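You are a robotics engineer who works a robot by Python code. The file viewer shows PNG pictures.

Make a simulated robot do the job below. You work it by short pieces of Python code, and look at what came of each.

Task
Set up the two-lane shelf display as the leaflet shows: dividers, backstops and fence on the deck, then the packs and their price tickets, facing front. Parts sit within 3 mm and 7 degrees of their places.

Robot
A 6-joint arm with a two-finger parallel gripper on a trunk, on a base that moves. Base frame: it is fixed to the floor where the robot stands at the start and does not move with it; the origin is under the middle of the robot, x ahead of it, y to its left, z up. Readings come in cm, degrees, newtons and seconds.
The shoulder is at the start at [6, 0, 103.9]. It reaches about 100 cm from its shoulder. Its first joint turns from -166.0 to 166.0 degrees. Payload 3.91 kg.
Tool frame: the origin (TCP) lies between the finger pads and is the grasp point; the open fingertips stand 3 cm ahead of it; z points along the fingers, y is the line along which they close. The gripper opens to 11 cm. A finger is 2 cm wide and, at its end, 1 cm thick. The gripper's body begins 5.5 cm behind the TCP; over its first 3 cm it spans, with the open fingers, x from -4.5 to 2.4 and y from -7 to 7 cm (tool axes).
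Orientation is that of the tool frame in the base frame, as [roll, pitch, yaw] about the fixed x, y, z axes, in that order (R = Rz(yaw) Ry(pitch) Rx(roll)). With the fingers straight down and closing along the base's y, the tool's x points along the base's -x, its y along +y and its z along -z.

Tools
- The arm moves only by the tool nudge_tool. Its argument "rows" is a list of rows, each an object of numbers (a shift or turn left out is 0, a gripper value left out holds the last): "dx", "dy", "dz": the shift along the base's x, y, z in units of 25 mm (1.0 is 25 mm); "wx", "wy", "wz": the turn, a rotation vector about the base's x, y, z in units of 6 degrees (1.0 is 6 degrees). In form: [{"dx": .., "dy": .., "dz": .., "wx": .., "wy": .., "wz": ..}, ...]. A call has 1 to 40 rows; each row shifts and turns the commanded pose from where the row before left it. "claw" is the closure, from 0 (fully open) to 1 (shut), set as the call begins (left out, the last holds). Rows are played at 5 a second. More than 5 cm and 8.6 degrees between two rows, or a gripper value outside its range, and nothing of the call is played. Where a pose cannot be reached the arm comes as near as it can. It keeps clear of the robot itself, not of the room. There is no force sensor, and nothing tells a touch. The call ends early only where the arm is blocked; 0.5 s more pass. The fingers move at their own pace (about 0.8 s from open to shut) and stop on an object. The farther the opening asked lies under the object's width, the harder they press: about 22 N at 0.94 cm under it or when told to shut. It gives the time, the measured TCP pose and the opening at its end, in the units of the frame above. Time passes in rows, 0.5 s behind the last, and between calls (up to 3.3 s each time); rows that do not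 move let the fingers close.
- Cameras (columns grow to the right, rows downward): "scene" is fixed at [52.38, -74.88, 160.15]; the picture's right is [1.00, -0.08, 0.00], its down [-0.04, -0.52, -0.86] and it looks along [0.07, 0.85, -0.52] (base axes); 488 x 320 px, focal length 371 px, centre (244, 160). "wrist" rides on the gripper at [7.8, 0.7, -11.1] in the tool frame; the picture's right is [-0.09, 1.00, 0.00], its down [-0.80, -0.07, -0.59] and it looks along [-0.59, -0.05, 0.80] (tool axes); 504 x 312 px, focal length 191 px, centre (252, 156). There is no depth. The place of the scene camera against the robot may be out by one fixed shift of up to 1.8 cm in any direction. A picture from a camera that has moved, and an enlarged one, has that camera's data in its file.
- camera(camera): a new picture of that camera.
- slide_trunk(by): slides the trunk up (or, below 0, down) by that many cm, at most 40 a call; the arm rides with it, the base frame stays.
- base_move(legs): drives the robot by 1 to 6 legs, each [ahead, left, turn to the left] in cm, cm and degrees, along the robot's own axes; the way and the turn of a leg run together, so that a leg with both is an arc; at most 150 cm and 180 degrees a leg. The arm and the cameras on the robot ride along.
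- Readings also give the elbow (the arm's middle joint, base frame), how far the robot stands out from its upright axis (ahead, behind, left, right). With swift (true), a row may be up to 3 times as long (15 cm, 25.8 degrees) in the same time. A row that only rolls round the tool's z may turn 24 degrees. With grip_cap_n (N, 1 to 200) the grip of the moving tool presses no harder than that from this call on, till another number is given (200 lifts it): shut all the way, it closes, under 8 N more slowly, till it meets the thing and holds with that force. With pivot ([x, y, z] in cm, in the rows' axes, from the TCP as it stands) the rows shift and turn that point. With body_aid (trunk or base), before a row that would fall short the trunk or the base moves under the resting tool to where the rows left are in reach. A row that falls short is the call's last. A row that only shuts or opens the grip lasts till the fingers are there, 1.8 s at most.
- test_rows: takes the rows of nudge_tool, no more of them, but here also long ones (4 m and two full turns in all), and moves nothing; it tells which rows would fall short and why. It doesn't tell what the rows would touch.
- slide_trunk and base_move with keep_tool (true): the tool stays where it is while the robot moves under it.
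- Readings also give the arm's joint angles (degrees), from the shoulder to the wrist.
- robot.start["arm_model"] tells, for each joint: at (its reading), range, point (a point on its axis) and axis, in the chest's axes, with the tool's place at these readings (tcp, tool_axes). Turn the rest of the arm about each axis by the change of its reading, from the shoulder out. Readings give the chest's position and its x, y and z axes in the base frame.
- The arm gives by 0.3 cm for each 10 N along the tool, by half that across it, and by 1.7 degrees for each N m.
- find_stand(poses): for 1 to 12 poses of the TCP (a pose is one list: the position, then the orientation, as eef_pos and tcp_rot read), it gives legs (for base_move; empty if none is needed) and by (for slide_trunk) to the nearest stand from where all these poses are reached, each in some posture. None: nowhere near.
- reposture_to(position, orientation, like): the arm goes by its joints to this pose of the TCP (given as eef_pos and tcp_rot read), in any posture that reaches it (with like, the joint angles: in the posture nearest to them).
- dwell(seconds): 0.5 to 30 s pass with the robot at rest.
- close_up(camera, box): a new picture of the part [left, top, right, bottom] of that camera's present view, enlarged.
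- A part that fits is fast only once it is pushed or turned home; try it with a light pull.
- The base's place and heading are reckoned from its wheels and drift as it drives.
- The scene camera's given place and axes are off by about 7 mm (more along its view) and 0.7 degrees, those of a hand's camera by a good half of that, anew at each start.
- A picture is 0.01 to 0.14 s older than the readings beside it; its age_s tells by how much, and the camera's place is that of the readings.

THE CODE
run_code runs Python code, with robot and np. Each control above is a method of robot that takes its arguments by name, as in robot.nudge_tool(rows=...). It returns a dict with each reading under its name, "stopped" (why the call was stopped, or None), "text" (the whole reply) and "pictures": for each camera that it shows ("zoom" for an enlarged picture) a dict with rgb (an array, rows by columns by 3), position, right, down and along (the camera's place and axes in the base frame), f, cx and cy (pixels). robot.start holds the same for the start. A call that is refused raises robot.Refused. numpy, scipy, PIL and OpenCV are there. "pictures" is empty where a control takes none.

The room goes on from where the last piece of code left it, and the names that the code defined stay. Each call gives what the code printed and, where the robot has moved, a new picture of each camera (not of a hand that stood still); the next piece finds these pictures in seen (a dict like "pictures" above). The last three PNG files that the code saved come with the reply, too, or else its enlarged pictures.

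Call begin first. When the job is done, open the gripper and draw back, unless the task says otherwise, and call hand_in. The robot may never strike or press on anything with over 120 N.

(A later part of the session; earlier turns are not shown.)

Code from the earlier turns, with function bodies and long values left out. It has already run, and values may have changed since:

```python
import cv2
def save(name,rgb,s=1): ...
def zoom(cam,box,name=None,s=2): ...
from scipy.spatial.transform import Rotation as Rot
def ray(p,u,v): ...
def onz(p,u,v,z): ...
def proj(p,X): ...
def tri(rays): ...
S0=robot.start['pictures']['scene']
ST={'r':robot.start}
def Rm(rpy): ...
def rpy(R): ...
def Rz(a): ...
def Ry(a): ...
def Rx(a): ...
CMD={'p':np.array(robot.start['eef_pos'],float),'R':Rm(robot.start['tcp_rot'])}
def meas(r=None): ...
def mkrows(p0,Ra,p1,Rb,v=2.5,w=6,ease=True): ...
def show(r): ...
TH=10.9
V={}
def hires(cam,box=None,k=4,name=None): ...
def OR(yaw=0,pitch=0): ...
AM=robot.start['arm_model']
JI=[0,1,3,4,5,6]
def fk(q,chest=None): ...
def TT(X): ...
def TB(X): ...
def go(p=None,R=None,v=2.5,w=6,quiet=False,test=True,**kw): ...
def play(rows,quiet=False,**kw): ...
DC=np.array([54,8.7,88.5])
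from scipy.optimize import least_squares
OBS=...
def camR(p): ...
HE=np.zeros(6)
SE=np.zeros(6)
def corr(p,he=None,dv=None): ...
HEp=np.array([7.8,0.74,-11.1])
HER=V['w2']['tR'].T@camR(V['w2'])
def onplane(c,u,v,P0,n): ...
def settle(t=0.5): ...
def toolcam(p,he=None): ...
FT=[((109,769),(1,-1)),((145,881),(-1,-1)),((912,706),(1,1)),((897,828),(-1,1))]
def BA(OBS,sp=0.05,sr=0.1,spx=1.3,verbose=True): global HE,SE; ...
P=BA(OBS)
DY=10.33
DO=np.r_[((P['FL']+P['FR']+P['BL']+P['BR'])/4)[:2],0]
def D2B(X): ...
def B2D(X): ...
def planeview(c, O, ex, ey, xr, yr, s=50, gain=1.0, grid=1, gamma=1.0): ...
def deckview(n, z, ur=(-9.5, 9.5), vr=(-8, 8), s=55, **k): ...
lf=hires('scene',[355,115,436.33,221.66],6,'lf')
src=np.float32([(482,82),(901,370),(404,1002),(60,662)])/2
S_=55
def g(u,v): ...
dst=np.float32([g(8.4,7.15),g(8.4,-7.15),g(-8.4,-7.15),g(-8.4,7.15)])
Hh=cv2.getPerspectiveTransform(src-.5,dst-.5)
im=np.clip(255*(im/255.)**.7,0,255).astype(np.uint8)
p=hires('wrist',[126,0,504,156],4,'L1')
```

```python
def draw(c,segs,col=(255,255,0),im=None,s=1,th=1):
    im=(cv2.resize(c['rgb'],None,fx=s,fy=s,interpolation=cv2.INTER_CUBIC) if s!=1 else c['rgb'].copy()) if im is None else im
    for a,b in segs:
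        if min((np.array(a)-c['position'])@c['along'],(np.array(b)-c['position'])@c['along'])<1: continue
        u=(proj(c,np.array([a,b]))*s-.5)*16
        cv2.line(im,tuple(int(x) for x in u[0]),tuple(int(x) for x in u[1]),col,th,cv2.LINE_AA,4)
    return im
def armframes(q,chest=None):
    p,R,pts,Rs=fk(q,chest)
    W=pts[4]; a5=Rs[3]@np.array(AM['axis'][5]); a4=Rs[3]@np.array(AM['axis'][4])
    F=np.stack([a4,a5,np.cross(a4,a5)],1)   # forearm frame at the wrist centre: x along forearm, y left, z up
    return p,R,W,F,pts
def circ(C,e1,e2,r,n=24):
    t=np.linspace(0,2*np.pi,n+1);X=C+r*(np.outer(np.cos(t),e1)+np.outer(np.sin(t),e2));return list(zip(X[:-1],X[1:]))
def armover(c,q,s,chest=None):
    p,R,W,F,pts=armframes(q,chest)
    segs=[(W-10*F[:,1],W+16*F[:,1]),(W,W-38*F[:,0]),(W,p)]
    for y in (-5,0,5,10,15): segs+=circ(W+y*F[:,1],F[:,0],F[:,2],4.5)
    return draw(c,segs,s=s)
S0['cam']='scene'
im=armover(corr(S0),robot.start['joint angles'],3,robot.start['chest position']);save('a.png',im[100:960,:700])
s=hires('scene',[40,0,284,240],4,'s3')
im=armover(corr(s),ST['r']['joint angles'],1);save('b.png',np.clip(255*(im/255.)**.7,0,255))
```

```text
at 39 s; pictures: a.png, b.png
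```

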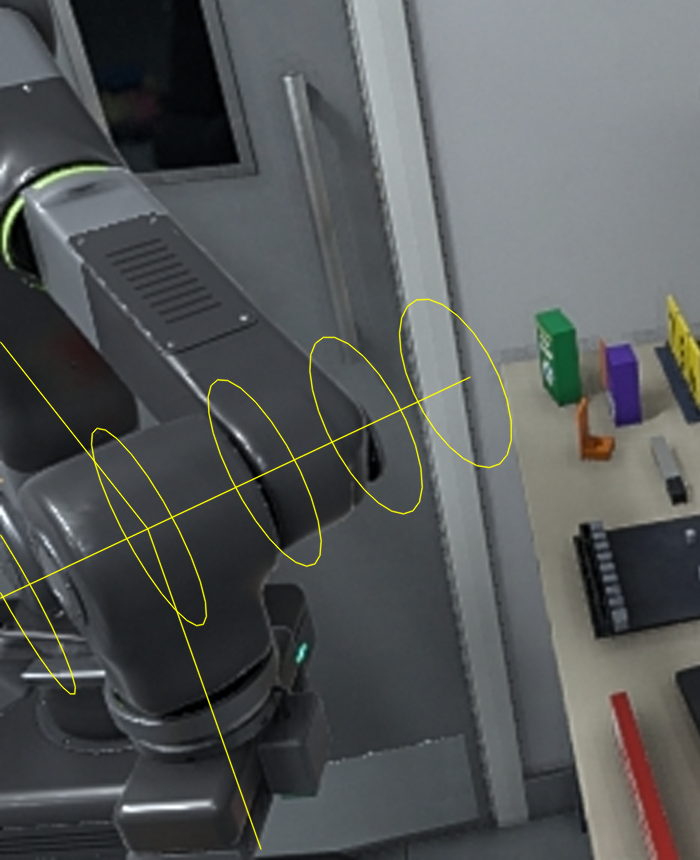

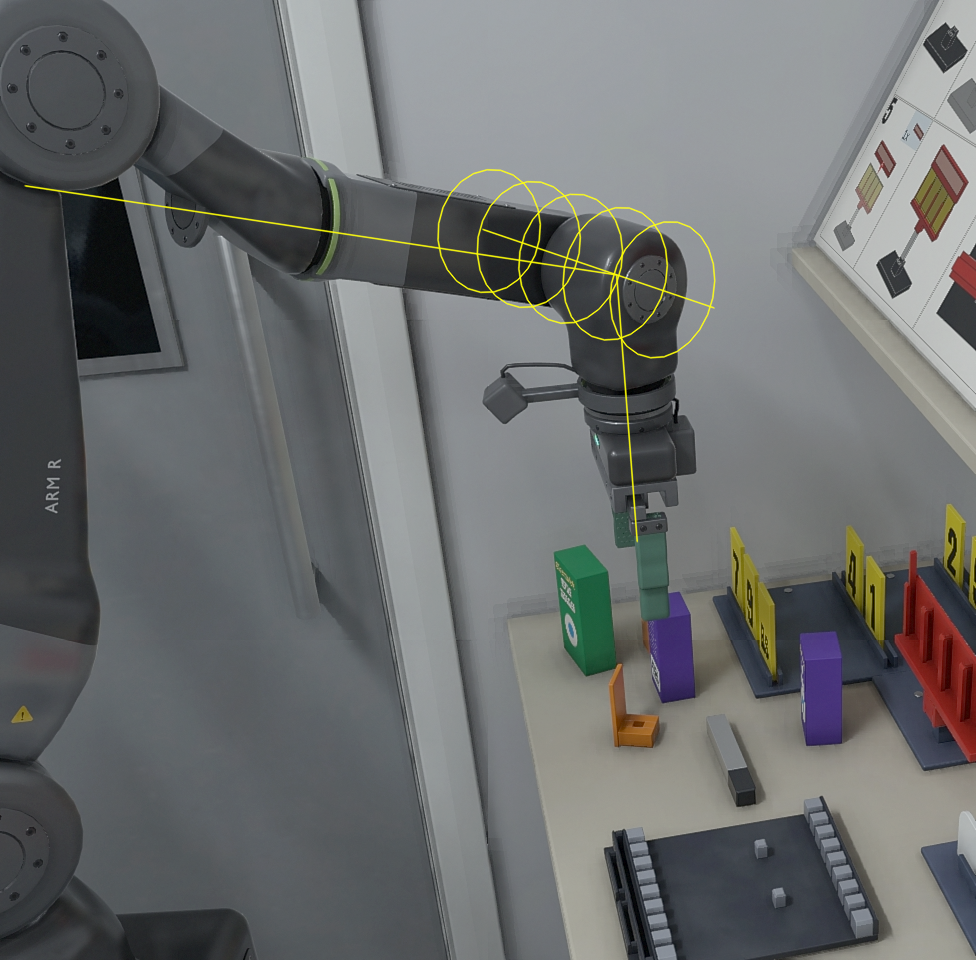

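```python
r=go(TB([48,25,105]),OR(70,0),w=8);settle()
p=hires('wrist',[0,0,504,208],4,'L2');save('a.png',p['rgb'][:750,500:1600])
r=go(TB([55,24,107]),OR(0,0),w=8);settle()
p=hires('wrist',[126,0,504,156],4,'L3');save('b.png',p['rgb'])
s=hires('scene',[165,110,327.66,216.66],6,'s4');save('c.png',s['rgb'],1.5)
def fixv(p):
    if p['cam']=='wrist': p['tR']=camR(p)@HER.T; p['tp']=p['position']-p['tR']@HEp
for p in V.values(): fixv(p)
```

```text
t 41.4 pos [42.45, 33.87, 105.04] rot [-180.0, -0.1, -99.2] w 10.98 q [-50.5, 30.5, 0.0, 81.1, -0.2, 68.3, -30.3] stop None
t 44.8 pos [49.57, 34.15, 106.88] rot [-179.7, -0.1, -169.1] w 10.98 q [-44.9, 36.2, 0.0, 68.6, -0.2, 75.3, 34.1] stop None
at 45 s; pictures: scene, wrist, a.png, b.png, c.png
```

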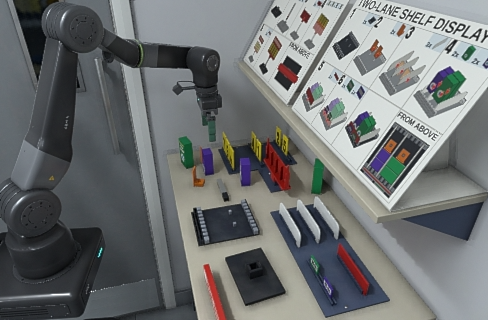

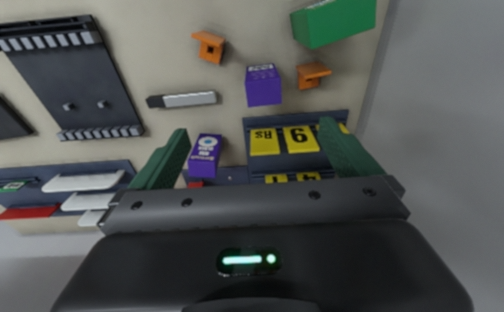

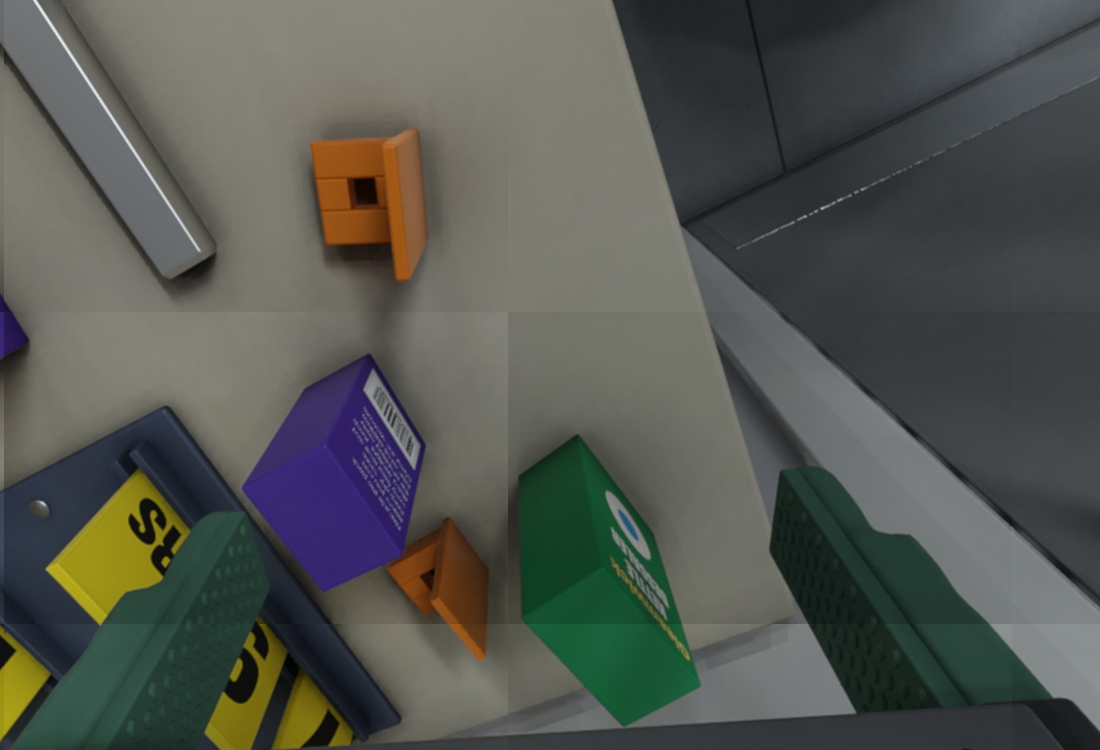

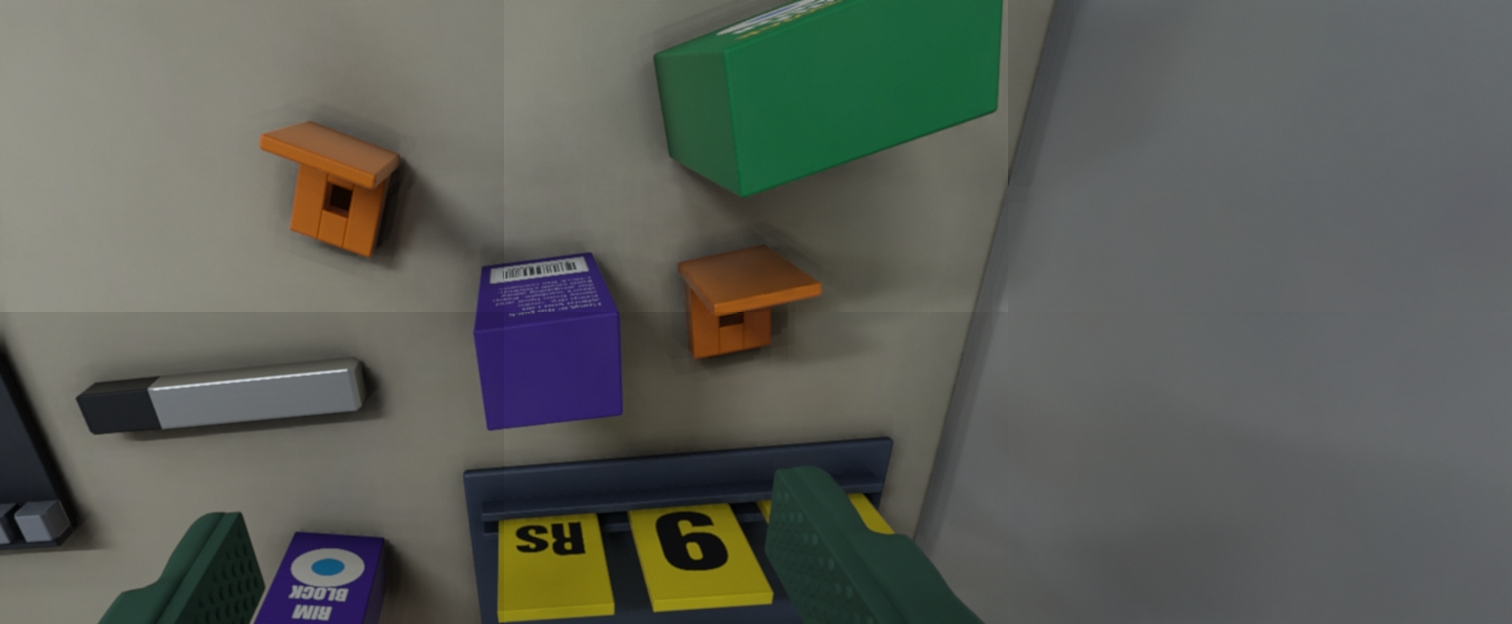

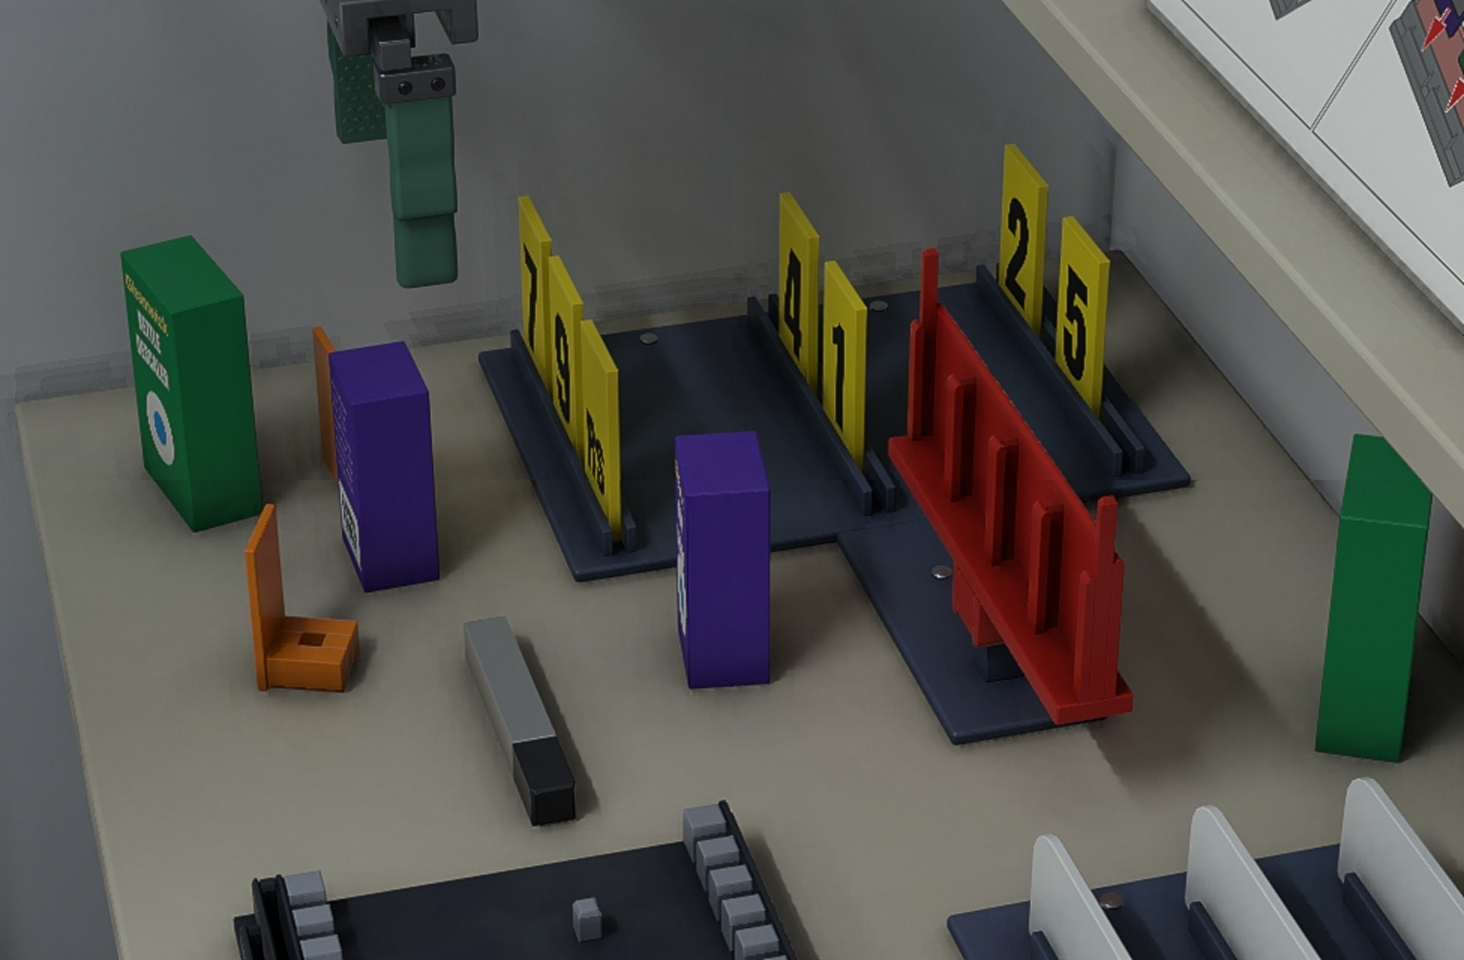

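```python
def add(v,d,ox=0,oy=0,sc=1,rot=False):
    OBS.setdefault(v,{})
    H,W=V[v]['rgb'].shape[:2]
    for k,(a,b) in d.items():
        a=a/sc+ox;b=b/sc+oy
        if rot: a,b=W-a,H-b
        OBS[v][k]=(a,b)
add('L1',dict(G1fr0=(863,181),G1fl0=(1038,120),G1br0=(866,265),G1fr=(1015,229),G1fl=(1280,146),G1br=(1009,344),G1bl=(1250,277),
 P1fr0=(677,361),P1fl0=(780,348),P1fr=(724,444),P1fl=(859,431),P1br=(723,529),P1br0=(677,430),
 B1fr=(536,263),B1fl=(639,300),B1bl=(636,316),B1kr=(513,330),B1kl=(582,355),B1fr0=(535,234),
 B2fr=(925,408),B2br=(929,422),B2fl=(1028,394),B2bl=(1029,405),B2kr=(871,445),B2kl=(944,432),B2fr0=(860,357),B2fl0=(943,343),
 T1r=(632,539),T1l=(1040,511),P2fr0=(464,594),P2fl0=(549,598),FL=(135,180),PP=(123,497)))
add('L2',dict(G1fr0=(579,434),G1br0=(519,477),G1fr=(611,558),G1br=(523,618),G1fl=(700,686),G1bl=(625,726),
 P1fr0=(370,353),P1fl0=(426,444),P1fr=(330,444),P1fl=(403,553),P1br=(243,487),P1bl=(325,591),
 B1fr=(399,139),B1br=(383,142),B1fl=(412,278),B1bl=(397,281),B1kr=(311,142),B1kl=(326,245),B1h=(365,192),B1fr0=(417,128),
 B2br=(431,599),B2fl=(487,654),B2bl=(480,660),B2kr=(387,571),B2kl=(424,615),B2fr0=(449,517),T1r=(167,406),T1l=(401,718),TabFL=(792,617)),ox=500)
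add('L3',dict(G1fr0=(654,56),G1br0=(670,156),G1fr=(726,51),G1br=(742,197),G1bl=(997,110),
 P1fr0=(483,267),P1fl0=(592,253),P1fr=(474,332),P1fl=(619,316),P1br=(487,430),P1bl=(622,414),
 B1fr=(262,135),B1br=(261,149),B1fl=(377,174),B1bl=(374,190),B1kr=(291,228),B1kl=(370,257),B1h=(338,197),
 B2fr=(712,302),B2br=(715,316),B2fl=(822,283),B2bl=(821,296),B2kr=(694,359),B2kl=(770,344),B2fr0=(678,264),B2fl0=(765,245),T1r=(464,471),T1l=(893,437),P2fr0=(295,532),P2fl0=(385,538)))
add('s4',dict(G1fr=(177,314),G1br=(243,295),G1bl=(192,236),G1fl=(121,252),G1fr0=(195,531),G1br0=(262,511),G1fl0=(144,466),
 P1fr=(361,405),P1br=(428,394),P1bl=(405,342),P1fl=(331,352),P1fr0=(365,591),P1br0=(438,579),B1kr=(350,658),B1kl=(358,620),B1h=(312,639),B1bl=(276,505),B1fr=(246,551),
 T1r=(575,576),T1l=(479,353),TabFL=(16,404),P2fr0=(688,688),P2fr=(684,493),P2br=(769,490),P2bl=(756,432),P2fl=(675,436),P2br0=(769,683),
 RPl=(930,250),RPr=(1107,498),RBr=(1056,712),RBl=(889,441),G2fr=(1341,518),G2br=(1426,526),G2fl=(1354,434),G2br0=(1400,761),PP=(585,906),BL=(724,801)),sc=1.5)
add('w2',dict(P2fr=(396,447),P2fl=(327,447),P2br=(444,410),P2bl=(367,412),P2fr0=(425,605),P2fl0=(351,603),P2br0=(461,562),RPl=(386,281),RPr=(664,257),RBr=(675,381),RBl=(388,408),G2fr=(657,263),G2fl=(606,262),G2br=(677,256),G2br0=(686,362),BL=(614,568),BR=(917,539)),rot=True)
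P=BA(OBS)
for k,X in P.items(): print(k,TT(X),end='; ')
```

```text
HE [-0.15 -0.06 -0.53  0.13  0.2  -0.13] +- [0.04 0.06 0.06 0.11 0.1  0.09] SE [-0.24  0.34  0.55 -0.2   0.13 -0.04] cost 112.89759045684728 ft [0.96 5.61 3.03] [-0.63  0.76  0.01  1.7  -1.32  1.19 -2.59  0.06]
d1 [-0.02  0.   -0.07  0.    0.09 -0.06] {'PG': (-0.4, -2.3), 'PP': (0.2, -2.2)}
d2 [ 0.    0.04  0.01  0.03 -0.03  0.01] {'PP': (0.4, 2.3)}
d3 [ 0.   -0.05 -0.   -0.05  0.01  0.02] {'WL': (2.1, 0.4)}
d4 [ 0.05  0.04 -0.03  0.05 -0.06 -0.03] {}
w1 [-0.   -0.02 -0.   -0.04  0.03 -0.01] {}
d5 [-0.03  0.    0.01  0.   -0.08  0.04] {}
d6 [-0.03 -0.01  0.03 -0.01  0.02 -0.02] {}
s2 [-0. -0.  0.  0. -0.  0.] {'WL': (0.1, -2.0)}
L1 [ 0.05  0.07 -0.01 -0.   -0.04  0.03] {'G1fr': (-0.1, -3.4), 'B1fr': (3.9, 3.2)}
L2 [-0.01 -0.02  0.04  0.01  0.04  0.08] {'G1fr': (-5.9, 6.7), 'P1fr': (-3.0, -1.3)}
L3 [-0.01 -0.05  0.01 -0.07 -0.   -0.08] {'B1fr': (-1.8, -3.0)}
s4 [ 0.  0.  0.  0. -0. -0.] {'G1fr': (-3.0, 1.0), 'P1fr': (-4.5, 0.8), 'B1kr': (-6.5, 1.4), 'B1fr': (-0.5, 3.3)}
w2 [ 0.01  0.    0.01 -0.02 -0.03  0.02] {}
B1bl [49.56 20.9  94.03]; B1br [48.33 17.92 93.76]; B1fl [49.19 21.02 93.81]; B1fr [47.94 18.04 93.86]; B1fr0 [48.09 18.08 87.69]; B1h [50.19 18.86 89.27]; B1kl [52.1  19.6  89.31]; B1kr [50.96 17.05 89.4 ]; B2bl [53.43 33.83 94.06]; B2br [53.8  30.72 93.93]; B2fl [53.17 33.92 93.72]; B2fl0 [53.12 33.69 88.11]; B2fr [53.43 30.66 93.66]; B2fr0 [53.48 30.62 88.05]; B2kl [56.28 33.91 89.38]; B2kr [56.52 31.08 89.59]; BL [62.05  4.36 90.1 ]; BR [ 61.91 -10.06  90.12]; FL [45.16  4.49 88.58]; FR [45.04 -9.86 88.6 ]; G1bl [48.8  35.75 97.85]; G1br [50.04 30.22 97.85]; G1br0 [50.06 30.2  88.  ]; G1fl [45.99 35.24 97.67]; G1fl0 [45.97 35.13 87.82]; G1fr [47.19 29.63 97.64]; G1fr0 [47.26 29.58 87.92]; G2br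 [86.41  2.7  98.07]; G2br0 [86.62  2.67 88.11]; G2fl [86.64  8.95 98.04]; G2fr [83.86  4.03 98.11]; P1bl [55.76 27.6  96.32]; P1br [55.89 23.53 96.38]; P1br0 [55.92 23.58 87.94]; P1fl [52.89 27.47 96.29]; P1fl0 [52.9  27.49 87.79]; P1fr [53.02 23.44 96.23]; P1fr0 [53.01 23.44 87.96]; P2bl [66.91 17.61 96.35]; P2br [66.14 13.27 96.52]; P2br0 [66.31 13.57 87.8 ]; P2fl [63.85 17.67 96.47]; P2fl0 [64.01 17.83 88.06]; P2fr [63.22 14.09 96.43]; P2fr0 [63.3  13.81 88.15]; PG [56.19 -5.2  89.84]; PP [56.22  0.38 89.86]; RBl [73.07 20.41 93.31]; RBr [73.02  2.08 93.34]; RPl [ 74.38  20.27 101.37]; RPr [ 74.39   2.33 101.43]; T1l [60.94 39.81 88.21]; T1r [60.91 21.82 88.27]; TabFL [41.48 42.65 87.17]; WL [45.87  4.48 90.14]; WR [45.78 -9.88 90.13];
at 45 s; pictures: none, as the robot has not moved
```

```python
ZT=87.95
LIM=np.array([AM['range'][j] for j in range(7)])
def ik(p,R,q0,chest=None):
    q=np.array(q0,float).copy()
    for it in range(40):
        pp,RR,pts,Rs=fk(q,chest)
        e=np.r_[p-pp,Rot.from_matrix(R@RR.T).as_rotvec()*20]
        if np.abs(e).max()<1e-3: break
        J=np.zeros((6,6))
        for i,j in enumerate(JI):
            a=Rs[i]@np.array(AM['axis'][j]);J[:3,i]=np.cross(a,pp-pts[i]);J[3:,i]=a*20
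        dq=np.linalg.solve(J.T@J+.02*np.eye(6),J.T@e)
        m=np.abs(dq).max(); 
        if m>.3: dq*=.3/m
        q[JI]+=np.degrees(dq)
    return q,np.abs(e).max()
def boxpts(xr,yr,zr,h=.7):
    g=[np.linspace(a,b,max(2,int(np.ceil((b-a)/h))+1)) for a,b in(xr,yr,zr)]
    X=np.stack(np.meshgrid(*g,indexing='ij'),-1)
    m=np.zeros(X.shape[:3],bool);m[[0,-1]]=True;m[:,[0,-1]]=True;m[:,:,[0,-1]]=True
    return X[m]
def cylpts(a,b,r,h=1.):
    a=np.array(a,float);b=np.array(b,float);d=b-a;L=np.linalg.norm(d);d/=L
    e1=np.cross(d,[.3,.5,.8]);e1/=np.linalg.norm(e1);e2=np.cross(d,e1)
    t=np.linspace(0,2*np.pi,24,endpoint=False);ring=np.outer(np.cos(t),e1)+np.outer(np.sin(t),e2)
    return np.concatenate([a+d*s+r*ring for s in np.linspace(0,L,int(L/h)+2)]+[a+r*.5*ring,b+r*.5*ring])
def handpts(w):
    D={}
    f=[]
    for sg in(-1,1):
        a=np.concatenate([boxpts((-1,1),(w/2,w/2+1.0),(0.3,3),.5),boxpts((-1.05,1.05),(w/2,w/2+1.7),(-4,.3),.6),boxpts((-1.3,1.3),(w/2,w/2+1.9),(-5.5,-4),.7)])
        a[:,1]*=sg;f.append(a)
    D['fingers']=np.concatenate(f)
    D['body']=np.concatenate([boxpts((-4.5,2.4),(-7,7),(-8.5,-5.5),1),boxpts((-5,2.5),(-6,6),(-11.5,-8.5),1),cylpts((0,0,-11.5),(0,0,-20.5),4)])
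    sph=np.random.RandomState(0).randn(120,3);sph/=np.linalg.norm(sph,axis=1)[:,None]
    D['cam']=np.concatenate([np.array([8.5,.7,-12.2])+2.4*sph,boxpts((3,9),(-.5,2),(-15.5,-12),1)])
    return D
FORE=np.concatenate([cylpts((0,-5,0),(0,4.5,0),4.5),cylpts((0,4.5,0),(0,10.5,0),3.9)]+[boxpts((-x-2,-x),(4.5-max(0,x-10)*.8,10.5-max(0,x-6)*.35),(-4.2,4.2),1.4) for x in range(0,22,2)]+[cylpts((-22,0,0),(-37,0,3),5.5,2)])
OB={}
def obox(name,c,size,yaw=0,z=None):
    OB[name]=(np.array([c[0],c[1],(z[0]+z[1])/2]),np.array([size[0],size[1],z[1]-z[0]])/2,Rz(yaw))
obox('table',(66.8,-1),(51,88),0,(ZT-3,ZT))
obox('shelf',(85.2,0),(30,90),0,(119.5,121.2))
obox('leaflet',(88,0),(33,90),0,(121,160))
obox('wallL',(50,52.8),(200,20),0,(0,200));obox('wallB',(102,0),(20,300),0,(0,200))
obox('brackR',(83.5,-44.5),(17,1),0,(110,120))
obox('G1',(48.0,32.7),(2.95,5.65),12.3,(ZT,ZT+10));obox('P1',(54.4,25.5),(2.95,4.1),1.5,(ZT,ZT+8.4));obox('P2',(65.05,15.7),(2.95,4.1),-10,(ZT,ZT+8.4))
obox('G2',(86.5,5.8),(2.95,5.65),-29,(ZT,ZT+10))
obox('B1',(48.75,19.47),(.4,3.2),-22.6,(ZT,ZT+6));obox('B2',(53.46,32.3),(.4,3.2),5.5,(ZT,ZT+6))
obox('B1f',(50.2,18.86),(2.8,2.8),-22.6,(ZT,ZT+1.4));obox('B2f',(55.05,32.45),(2.8,2.8),5.5,(ZT,ZT+1.4))
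obox('cards',(63.3,31),(1,17),0,(ZT,97));obox('cards2',(79,32),(13,14),0,(ZT,97))
obox('red',(74.4,11.3),(2.9,18.4),0,(ZT,99));obox('redpR',(74.4,2.33),(.7,.7),0,(ZT,101.6));obox('redpL',(74.4,20.27),(.7,.7),0,(ZT,101.6))
obox('offer',(47.5,-29),(2,19),5,(ZT,93));obox('signbase',(57,-21),(12,16),0,(ZT,91.8));obox('post',(56,11.8),(1.6,11.5),0,(ZT,89.5))
obox('deck',TT(DO)[:2],(16.8,14.3),DY-TH,(ZT,90.15))
def sdist(X,o):
    c,h,R=o;q=np.abs((X-c)@R)-h
    return np.linalg.norm(np.maximum(q,0),axis=1)+np.minimum(q.max(1),0)
def robotpts(p,R,q,w,chest=None,held=None):
    _,_,W,F,_=armframes(q,chest)
    D={k:p+X@R.T for k,X in handpts(w).items()};D['fore']=W+FORE@F.T
    if held is not None: D['held']=p+held@R.T
    return D
def clear(p,R,q,w,skip=(),chest=None,held=None):
    out={}
    for k,X in robotpts(p,R,q,w,chest,held).items():
        X=TT(X)
        for n,o in OB.items():
            if n in skip or (k,n) in skip: continue
            if np.linalg.norm(np.maximum(np.abs((X.mean(0)-o[0])@o[2])-o[1],0))>45: continue
            out[(k,n)]=float(sdist(X,o).min())
    return out
def checkpath(wps,w=None,skip=(),q0=None,start=None,chest=None,held=None,thr=2.5,pr=True):
    w=ST['r']['grip_width'] if w is None else w
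    q=np.array(ST['r']['joint angles'] if q0 is None else q0,float)
    p0,Ra=(CMD['p'],CMD['R']) if start is None else start
    best={};qs=[]
    for i,(p1,Rb) in enumerate(wps):
        p1=np.array(p1,float);rv=Rot.from_matrix(Rb@Ra.T).as_rotvec()
        n=int(max(1,np.linalg.norm(p1-p0)/1.5,np.degrees(np.linalg.norm(rv))/5))+1
        for s_ in np.linspace(0,1,n+1)[1:]:
            p=p0+(p1-p0)*s_;R=Rot.from_rotvec(rv*s_).as_matrix()@Ra
            q,e=ik(p,R,q,chest);qs.append(q)
            if e>.05 and pr: print('IK fail seg',i,round(s_,2),e)
            for k,d in clear(p,R,q,w,skip,chest,held).items():
                if d<best.get(k,(99,))[0]: best[k]=(d,i,round(s_,2))
        p0,Ra=p1,Rb
    qs=np.array(qs)
    if pr:
        print('q end',q,'| min|q5|',np.abs(qs[:,5]).min().round(1),'| limit margin',np.minimum(qs-LIM[:,0],LIM[:,1]-qs)[:,JI].min().round(1))
        print('  close:',[(k[0],k[1],round(v[0],1),v[1],float(v[2])) for k,v in sorted(best.items(),key=lambda kv:kv[1][0]) if v[0]<thr])
    return q,best
ch=np.array(ST['r']['chest position'])
# check the model against the picture
c=corr(V['s3']);im=np.clip(255*(c['rgb']/255.)**.7,0,255).astype(np.uint8)
for k,X in robotpts(V['L1']['tp'],V['L1']['tR'],V['L1']['q'],10.98).items():
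    for u,v in proj(c,X): cv2.circle(im,(int(u),int(v)),0,(255,255,0),-1)
save('a.png',im[100:680,250:800],1.6)
for dz in(0,-15,-25):
    print(dz)
    for pos,R in [((46,-3,94),OR(0,0)),((62,-12,106),OR(0,25)),((86.5,5.8,97),OR(-29,40))]:
        q,e=ik(TB(pos),R,[-15,30,0,80,0,60,5],ch+[0,0,dz]);print(q,e)
```

```text
0
[-17.4   30.7    0.   104.35   0.08  44.97   6.44] 2.632062958696224e-07
[-5.51 30.08  0.   83.11  3.49 41.98 -7.46] 4.397741017496404e-05
[-25.84  65.03   0.    46.37 -39.26  44.72  66.61] 2.586655587322184e-05
-15
[-17.38  16.6    0.    93.6    0.06  69.82   6.45] 2.1532962790615784e-06
[-5.49 23.13  0.   67.87  2.6  64.13 -6.01] 9.069129903593875e-05
[-26.27  58.62   0.    33.41 -30.9   60.9   53.11] 2.445287131742787e-07
-25
[-17.36  11.95   0.    82.2    0.06  85.87   6.46] 0.0004895864931313554
[-5.48 22.78  0.   52.59  2.38 79.76 -5.31] 3.488217004132821e-07
[-26.42  60.3    0.    13.59 -27.52  76.85  43.79] 0.0003792870246570601
at 45 s; pictures: a.png
```

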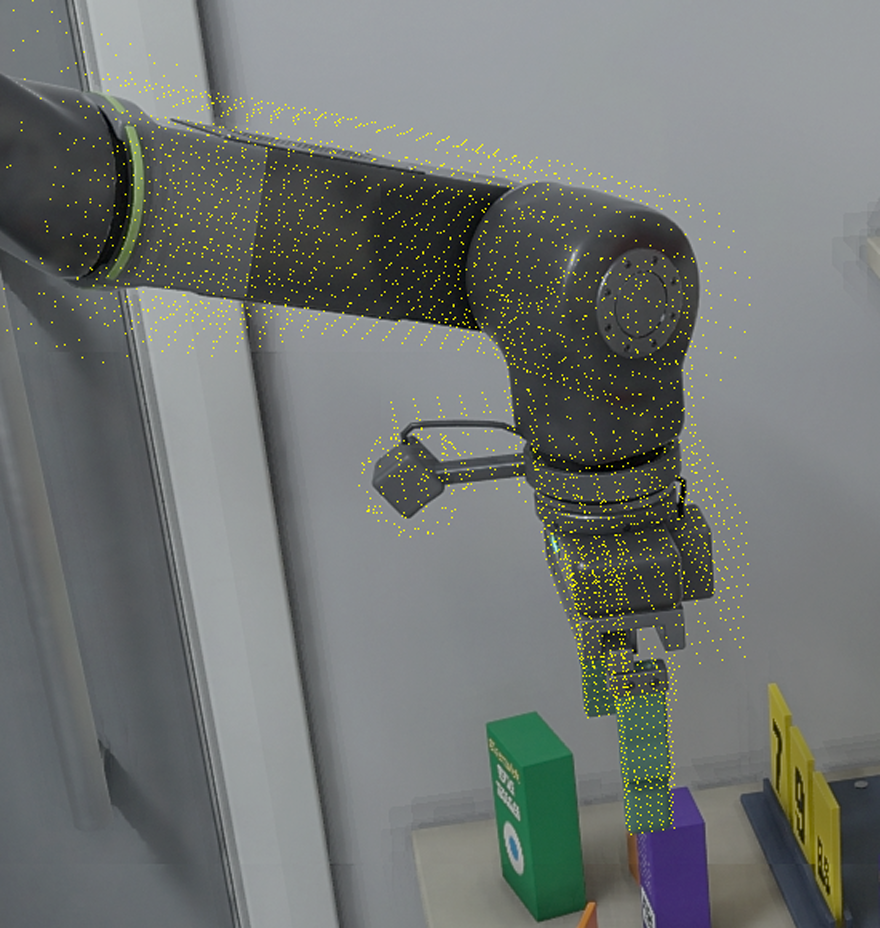

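```python
obox('div',(77,-10),(12.5,15),0,(ZT,93));obox('fence',(80.4,-29),(1.5,14),0,(ZT,93));obox('tick',(71.5,-29),(1.5,13),0,(ZT,92))
def path(wps,v=2.5,w=7,minc=.8,skip=(),held=None,wd=None,quiet=True,**kw):
    q,best=checkpath(wps,w=wd,skip=skip,held=held)
    m=min(v_[0] for v_ in best.values())
    if m<minc: raise RuntimeError('too close %.2f'%m)
    for p,R in wps: r=go(p,R,v=v,w=w,quiet=True,**kw)
    r=settle();show(r);return r
def shot(name,box=None,k=4,cam='wrist'):
    p=hires(cam,box,k,name);fixv(p);return p
path([(TB([55,5,107]),OR(0,0))])
r=robot.slide_trunk(by=-14,keep_tool=True);ST['r']=r;print(r['text'])
path([(TB([66,-8,102]),OR(0,20))])
p=shot('R1',[0,0,504,156]);save('a.png',p['rgb'][:,:1008]);save('b.png',p['rgb'][:,1008:])
```

```text
q end [-25.44  29.13   0.    79.91   0.06  70.96  14.52] | min|q5| 71.0 | limit margin 40.6
  close: []
t 48.3 pos [53.05, 15.52, 107.09] rot [-179.7, -0.1, -169.1] w 10.98 q [-25.9, 29.0, 0.0, 79.7, -0.3, 71.3, 15.1] stop None
clock: 50.9
eef_pos: [53.04, 15.6, 107.34]
tcp_rot: [-179.7, -0.1, -169.1]
grip_width: 10.98
joint angles: [-25.9, 23.8, 0.0, 63.9, -0.2, 92.4, 15.0]
elbow: [17.51, 5.82, 131.37]
trunk travel left (down, up): [-31.4, 22.6]
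robot x, y, heading: [0.08, -0.01, -0.2]
stands out: [57.8, 28.0, 28.0, 28.0]
chest position: [-0.04, 0.02, 89.95]
chest axes: [[1.0, 0.0, -0.0009], [0.0, 1.0, -0.0006], [0.0009, 0.0006, 1.0]]
q end [-10.33  30.91   0.    64.15   0.28  64.96  -0.63] | min|q5| 65.0 | limit margin 25.3
  close: []
t 54.6 pos [66.39, 4.98, 101.97] rot [-179.8, 20.1, -168.8] w 10.98 q [-10.9, 30.5, 0.0, 64.6, -0.2, 64.7, -0.2] stop None
at 55 s; pictures: scene, wrist, a.png, b.png
```

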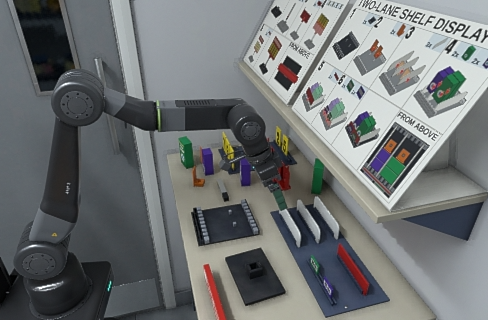

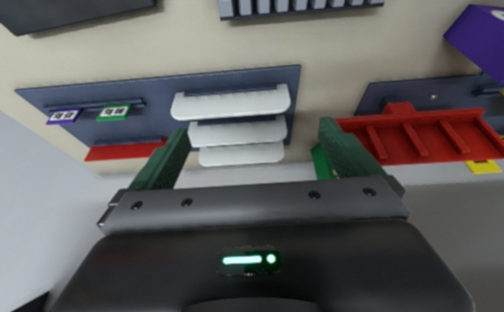

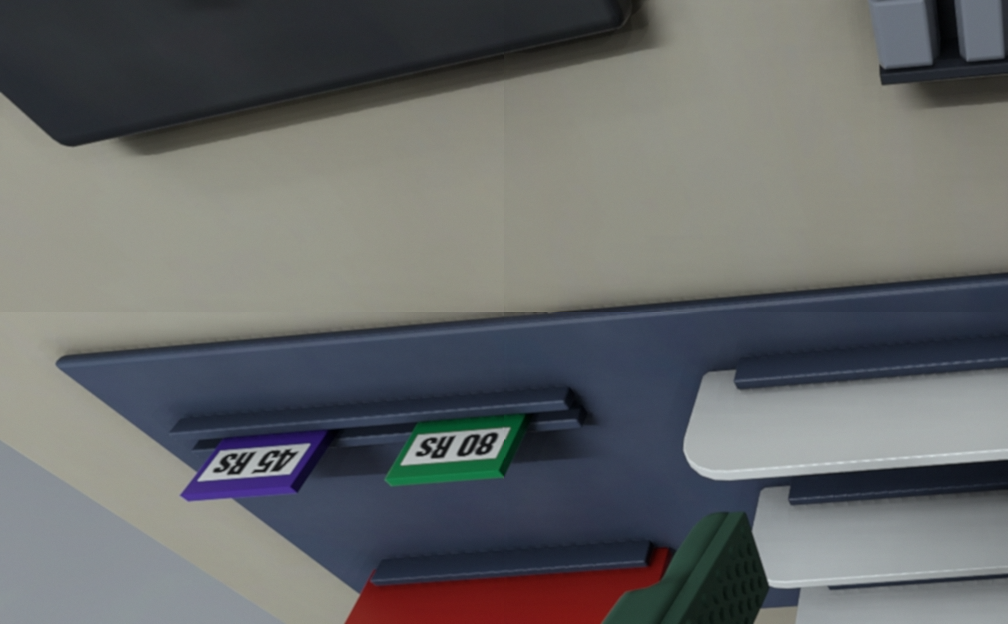

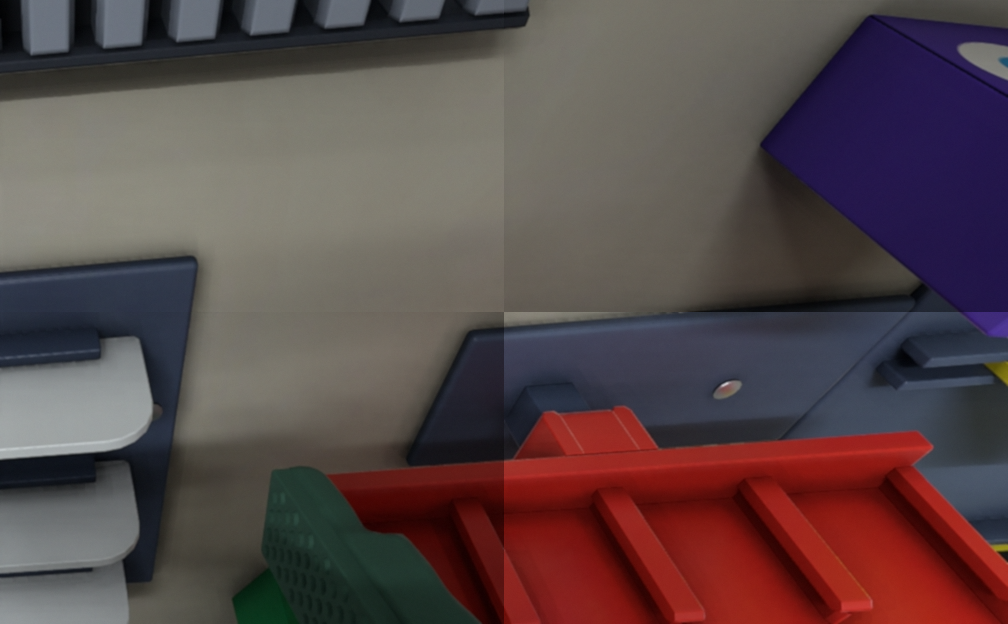

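```python
path([(TB([72,-26,100]),OR(0,30))])
p=shot('R2',[126,0,504,156]);save('a.png',p['rgb'])
path([(TB([74,-5,105]),OR(15,42))])
p=shot('R3',[0,0,504,156]);save('b.png',p['rgb'][:,400:1700])
s=shot('s5',[265,185,427.66,291.66],6,'scene');save('c.png',s['rgb'],1.5)
```

```text
q end [  7.19  42.13   0.    49.99  10.43  59.57 -21.1 ] | min|q5| 59.6 | limit margin 48.0
  close: [('fore', 'shelf', 1.5, 0, 1.0)]
t 57.7 pos [75.67, -11.62, 100.08] rot [-179.7, 29.8, -168.8] w 10.98 q [6.7, 41.7, 0.0, 50.5, 9.8, 59.3, -20.7] stop None
q end [ -9.61  33.02   0.    59.9   14.87  47.23 -22.43] | min|q5| 47.2 | limit margin 49.5
  close: [('fingers', 'redpR', 0.8, 0, 1.0), ('fore', 'shelf', 1.7, 0, 0.07)]
t 60.8 pos [73.68, 9.53, 105.01] rot [-179.5, 41.8, -154.0] w 10.98 q [-10.2, 33.1, 0.0, 59.8, 13.9, 47.1, -21.5] stop None
mismatch [346.3333333333333, 185.0, 427.66666666666663, 238.33333333333334] -613.3 -613.9999999999999 -149.6 -150.0 2222.7
mismatch [265.0, 238.33333333333334, 346.3333333333333, 291.6666666666667] -125.4 -126.0 -469.2 -470.00000000000006 2221.8
mismatch [346.3333333333333, 238.33333333333334, 427.66666666666663, 291.6666666666667] -612.9 -613.9999999999999 -469.2 -470.00000000000006 2221.8
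at 61 s; pictures: scene, wrist, a.png, b.png, c.png
```

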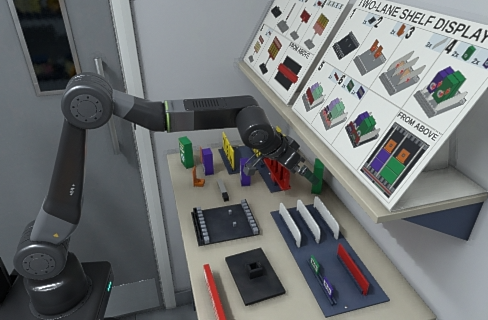

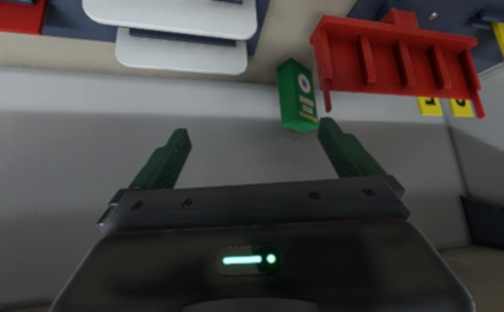

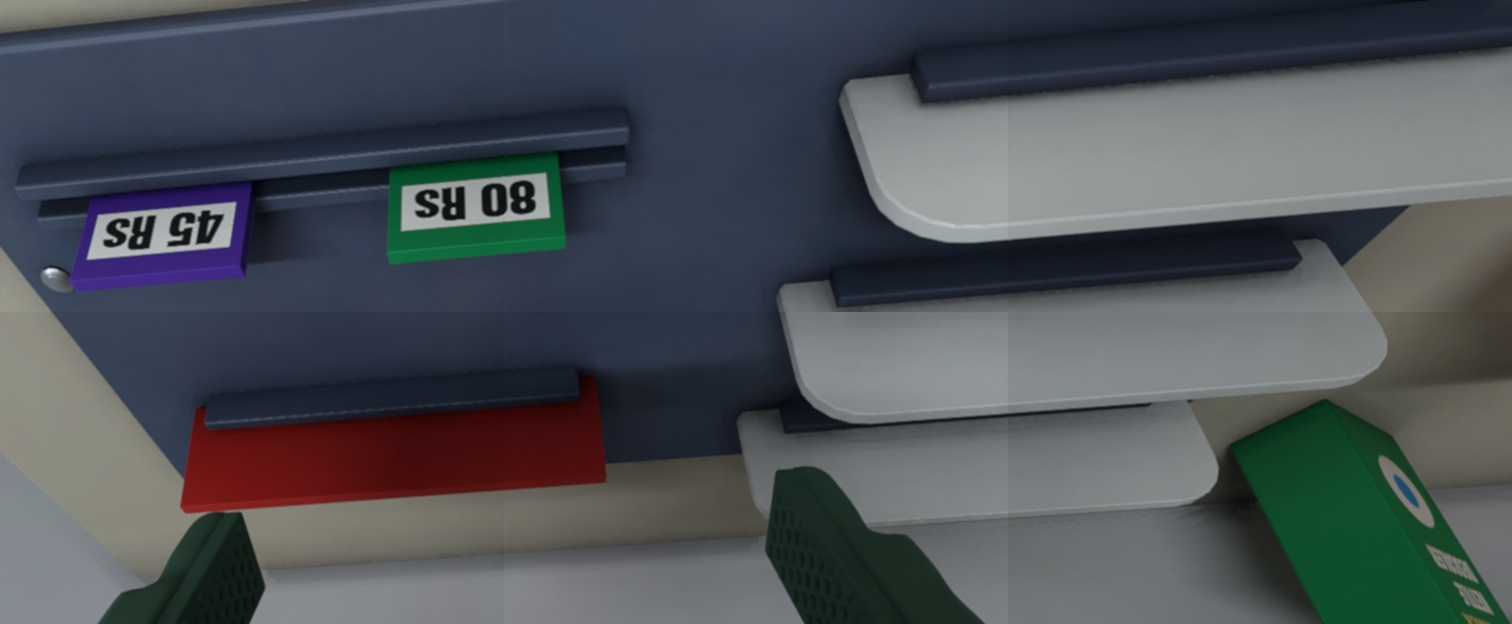

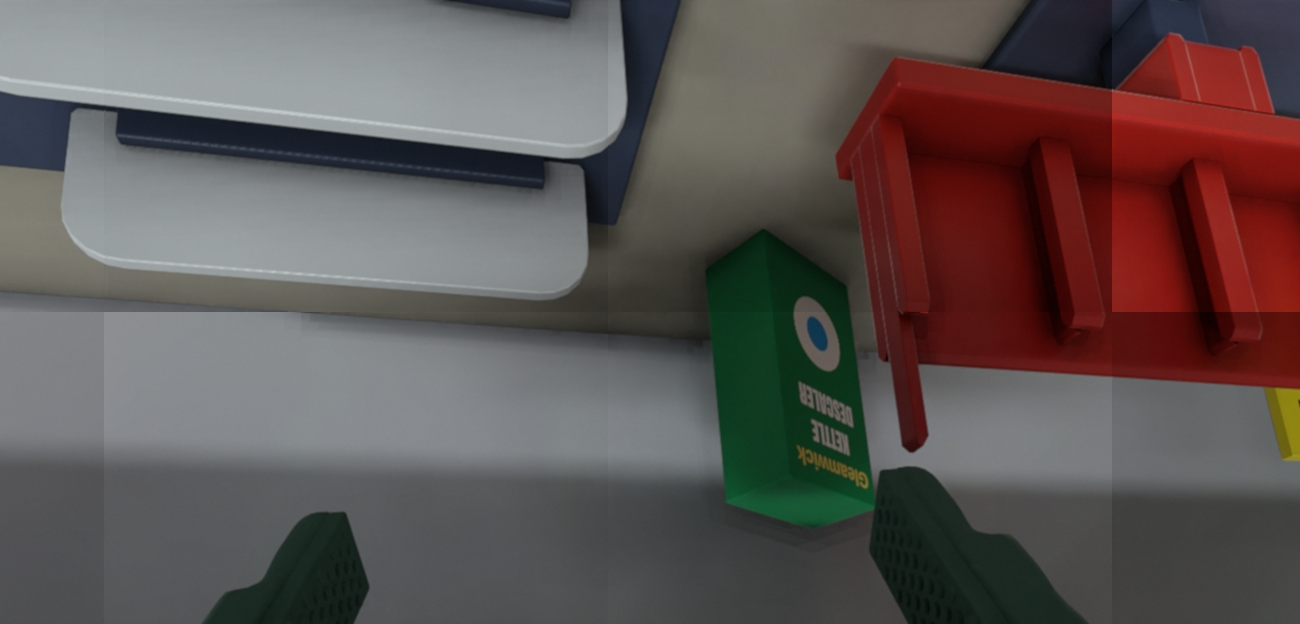

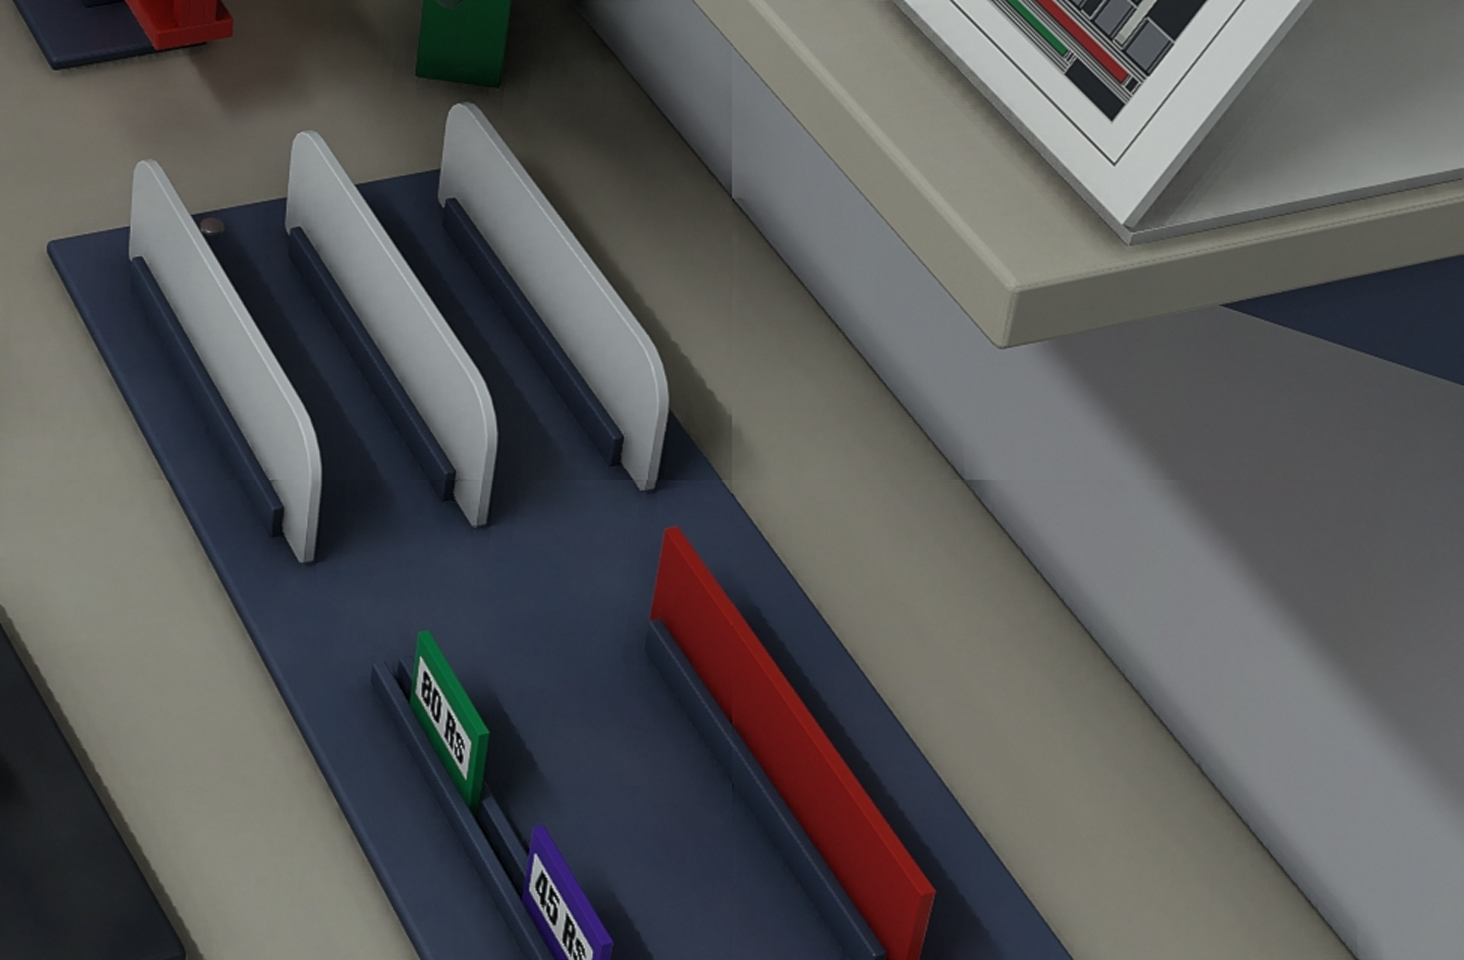

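```python
path([(TB([70,-8,106.5]),OR(15,42)),(TB([56,-3,108]),OR(0,10))],minc=.7)
add('R2',dict(TGfr=(387,252),TGfl=(565,235),TGbr=(390,265),TGbl=(565,249),TPfr=(71,278),TPfl=(244,262),TPbr=(77,291),TPbl=(245,276),Ffr=(181,504),Ffl=(606,474),Fbr=(186,513),Fbl=(605,483),
 D1r=(850,81),D2r=(783,285),D2l=(1324,239),D3r=(741,413),D3l=(1189,402),G2fr0=(1327,400),G2br0=(1230,445),G2fl0=(1394,436)))
add('R3',dict(G2fr0=(764,229),G2br0=(706,270),G2fl0=(846,286),G2fr=(789,477),G2br=(726,502),G2fl=(876,508),RPr=(912,447),RBr=(897,83),D3r=(75,109),D3l=(583,165)),ox=400)
add('R1',dict(TGfr=(385,477),TGfl=(501,469),TGbr=(390,486),TGbl=(500,478),TPfr=(180,494),TPfl=(297,486),TPbr=(188,501),TPbl=(297,493),D1r=(706,373),D2r=(762,490),BR=(881,83)))
add('R1',dict(D1l=(137,337),D2l=(128,462),T2l=(196,259),P2fr0=(872,16),P2br0=(761,145),BL=(526,25),RBl=(933,446)),ox=1008)
add('s5',dict(D1r=(301,562),D2r=(474,526),D3r=(640,490),TGfl=(418,633),TGbl=(429,631),TGfr=(478,734),TGbr=(489,732),TPfl=(534,828),TPbl=(545,826),TPfr=(602,947),TPbr=(613,945),Ffl=(666,529),Fbl=(679,527),Ffr=(921,894),Fbr=(935,891),T2l=(47,243),G2fr0=(416,76),G2br0=(499,87),RBr=(157,35)),sc=1.5)
add('w2',dict(D1l=(766,467),D1r=(993,445),TGfl=(1082,379),TGfr=(1142,375),TPfl=(1186,370),TPfr=(1244,367),Ffl=(1005,323),Ffr=(1168,310),T2l=(741,498)),rot=True)
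for v,k in [('L2','G1fr'),('s4','B1kr'),('s4','P1fr'),('L1','B1fr')]: OBS[v].pop(k)
P=BA(OBS)
for k,X in P.items():
    if k[0] in 'TDF' or k[:2] in('G2','P2','RP','BL','BR','PP','PG'): print(k,TT(X),end='; ')
```

```text
q end [-16.44  19.81   0.    68.62  -0.91  81.64   5.6 ] | min|q5| 47.5 | limit margin 33.4
  close: [('body', 'shelf', 1.9, 0, 0.5), ('fingers', 'redpR', 2.0, 0, 0.25)]
t 64.6 pos [55.47, 8.05, 107.9] rot [-179.7, 10.1, -168.9] w 10.98 q [-17.2, 19.9, 0.0, 68.5, -1.4, 81.5, 6.2] stop None
HE [-0.13 -0.04 -0.48  0.16  0.13 -0.11] +- [0.03 0.05 0.05 0.09 0.07 0.07] SE [ 0.04  0.59  0.99 -0.08 -0.    0.13] cost 134.57833728505568 ft [0.96 5.59 2.99] [-0.9   0.77 -0.18  1.66 -1.5   0.71 -2.59 -0.36]
d1 [-0.03  0.01 -0.07  0.02  0.11 -0.06] {'PG': (-0.4, -2.3), 'PP': (0.3, -2.1), 'WL': (0.2, 2.0)}
d2 [-0.01  0.04  0.01  0.04 -0.01  0.01] {'PP': (0.4, 2.4)}
d3 [-0.01 -0.05  0.   -0.04  0.01  0.03] {'WL': (2.0, 0.5)}
d4 [ 0.04  0.05 -0.03  0.05 -0.05 -0.02] {}
w1 [ 0.   -0.   -0.   -0.01  0.02  0.  ] {}
d5 [-0.03  0.01  0.01  0.01 -0.07  0.05] {}
d6 [-0.04  0.    0.03  0.    0.03 -0.02] {}
s2 [ 0.  0.  0. -0.  0. -0.] {}
L1 [ 0.04  0.07  0.01  0.01 -0.03  0.02] {'P1fr': (2.3, 0.1)}
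L2 [ 0.01 -0.03  0.04  0.02  0.02  0.1 ] {'P1fr': (-2.7, -1.2), 'B1fr': (-1.9, 2.8)}
L3 [-0.01 -0.06 -0.   -0.08 -0.   -0.08] {}
s4 [-0.  0.  0. -0.  0. -0.] {'G1fr': (-3.0, 0.3), 'RBr': (1.2, -2.5)}
w2 [-0.01 -0.    0.    0.02  0.03 -0.04] {'G2fr': (-1.2, -2.1), 'TGfl': (-1.9, -2.2)}
R2 [ 0.09  0.    0.08 -0.02 -0.11 -0.02] {'D3l': (0.2, -18.2)}
R3 [-0.06 -0.02 -0.02 -0.07  0.    0.02] {'D3l': (-0.7, 4.1)}
R1 [ 0.04 -0.02 -0.08  0.03  0.02 -0.02] {}
s5 [ 0.  0. -0.  0.  0.  0.] {}
BL [62.02  4.35 90.15]; BR [ 61.88 -10.04  90.15]; D1l [70.21 -3.33 88.72]; D1r [ 70.23 -17.82  88.71]; D2l [75.73 -3.27 88.7 ]; D2r [ 75.72 -17.85  88.74]; D3l [80.77 -3.42 89.28]; D3r [ 81.22 -17.84  88.77]; FL [45.18  4.49 88.65]; FR [45.04 -9.82 88.65]; Fbl [ 79.16 -23.02  92.61]; Fbr [ 79.14 -36.19  92.63]; Ffl [ 78.76 -23.    92.58]; Ffr [ 78.75 -36.17  92.56]; G2br [86.24  2.57 98.07]; G2br0 [86.42  2.63 88.09]; G2fl [86.49  8.87 98.05]; G2fl0 [86.44  8.81 88.2 ]; G2fr [83.73  3.95 98.09]; G2fr0 [83.82  4.04 88.13]; P2bl [66.88 17.55 96.39]; P2br [66.11 13.22 96.55]; P2br0 [66.29 13.57 87.87]; P2fl [63.84 17.62 96.51]; P2fl0 [64.   17.8  88.08]; P2fr [63.21 14.05 96.46]; P2fr0 [63.29 13.8  88.18]; PG [56.17 -5.18 89.89]; PP [56.2   0.38 89.91]; RPl [ 74.33  20.16 101.39]; RPr [ 74.36   2.19 101.41]; T1l [60.89 39.68 88.34]; T1r [60.89 21.8  88.34]; T2l [67.87 -1.72 88.5 ]; TGbl [ 71.02 -24.24  92.08]; TGbr [ 71.06 -28.    92.05]; TGfl [ 70.82 -24.18  91.92]; TGfr [ 70.77 -27.99  91.99]; TPbl [ 71.09 -31.22  91.99]; TPbr [ 71.09 -35.03  91.98]; TPfl [ 70.86 -31.14  91.87]; TPfr [ 70.79 -35.    91.94]; TabFL [41.55 42.38 87.45];
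at 65 s; pictures: scene, wrist
```

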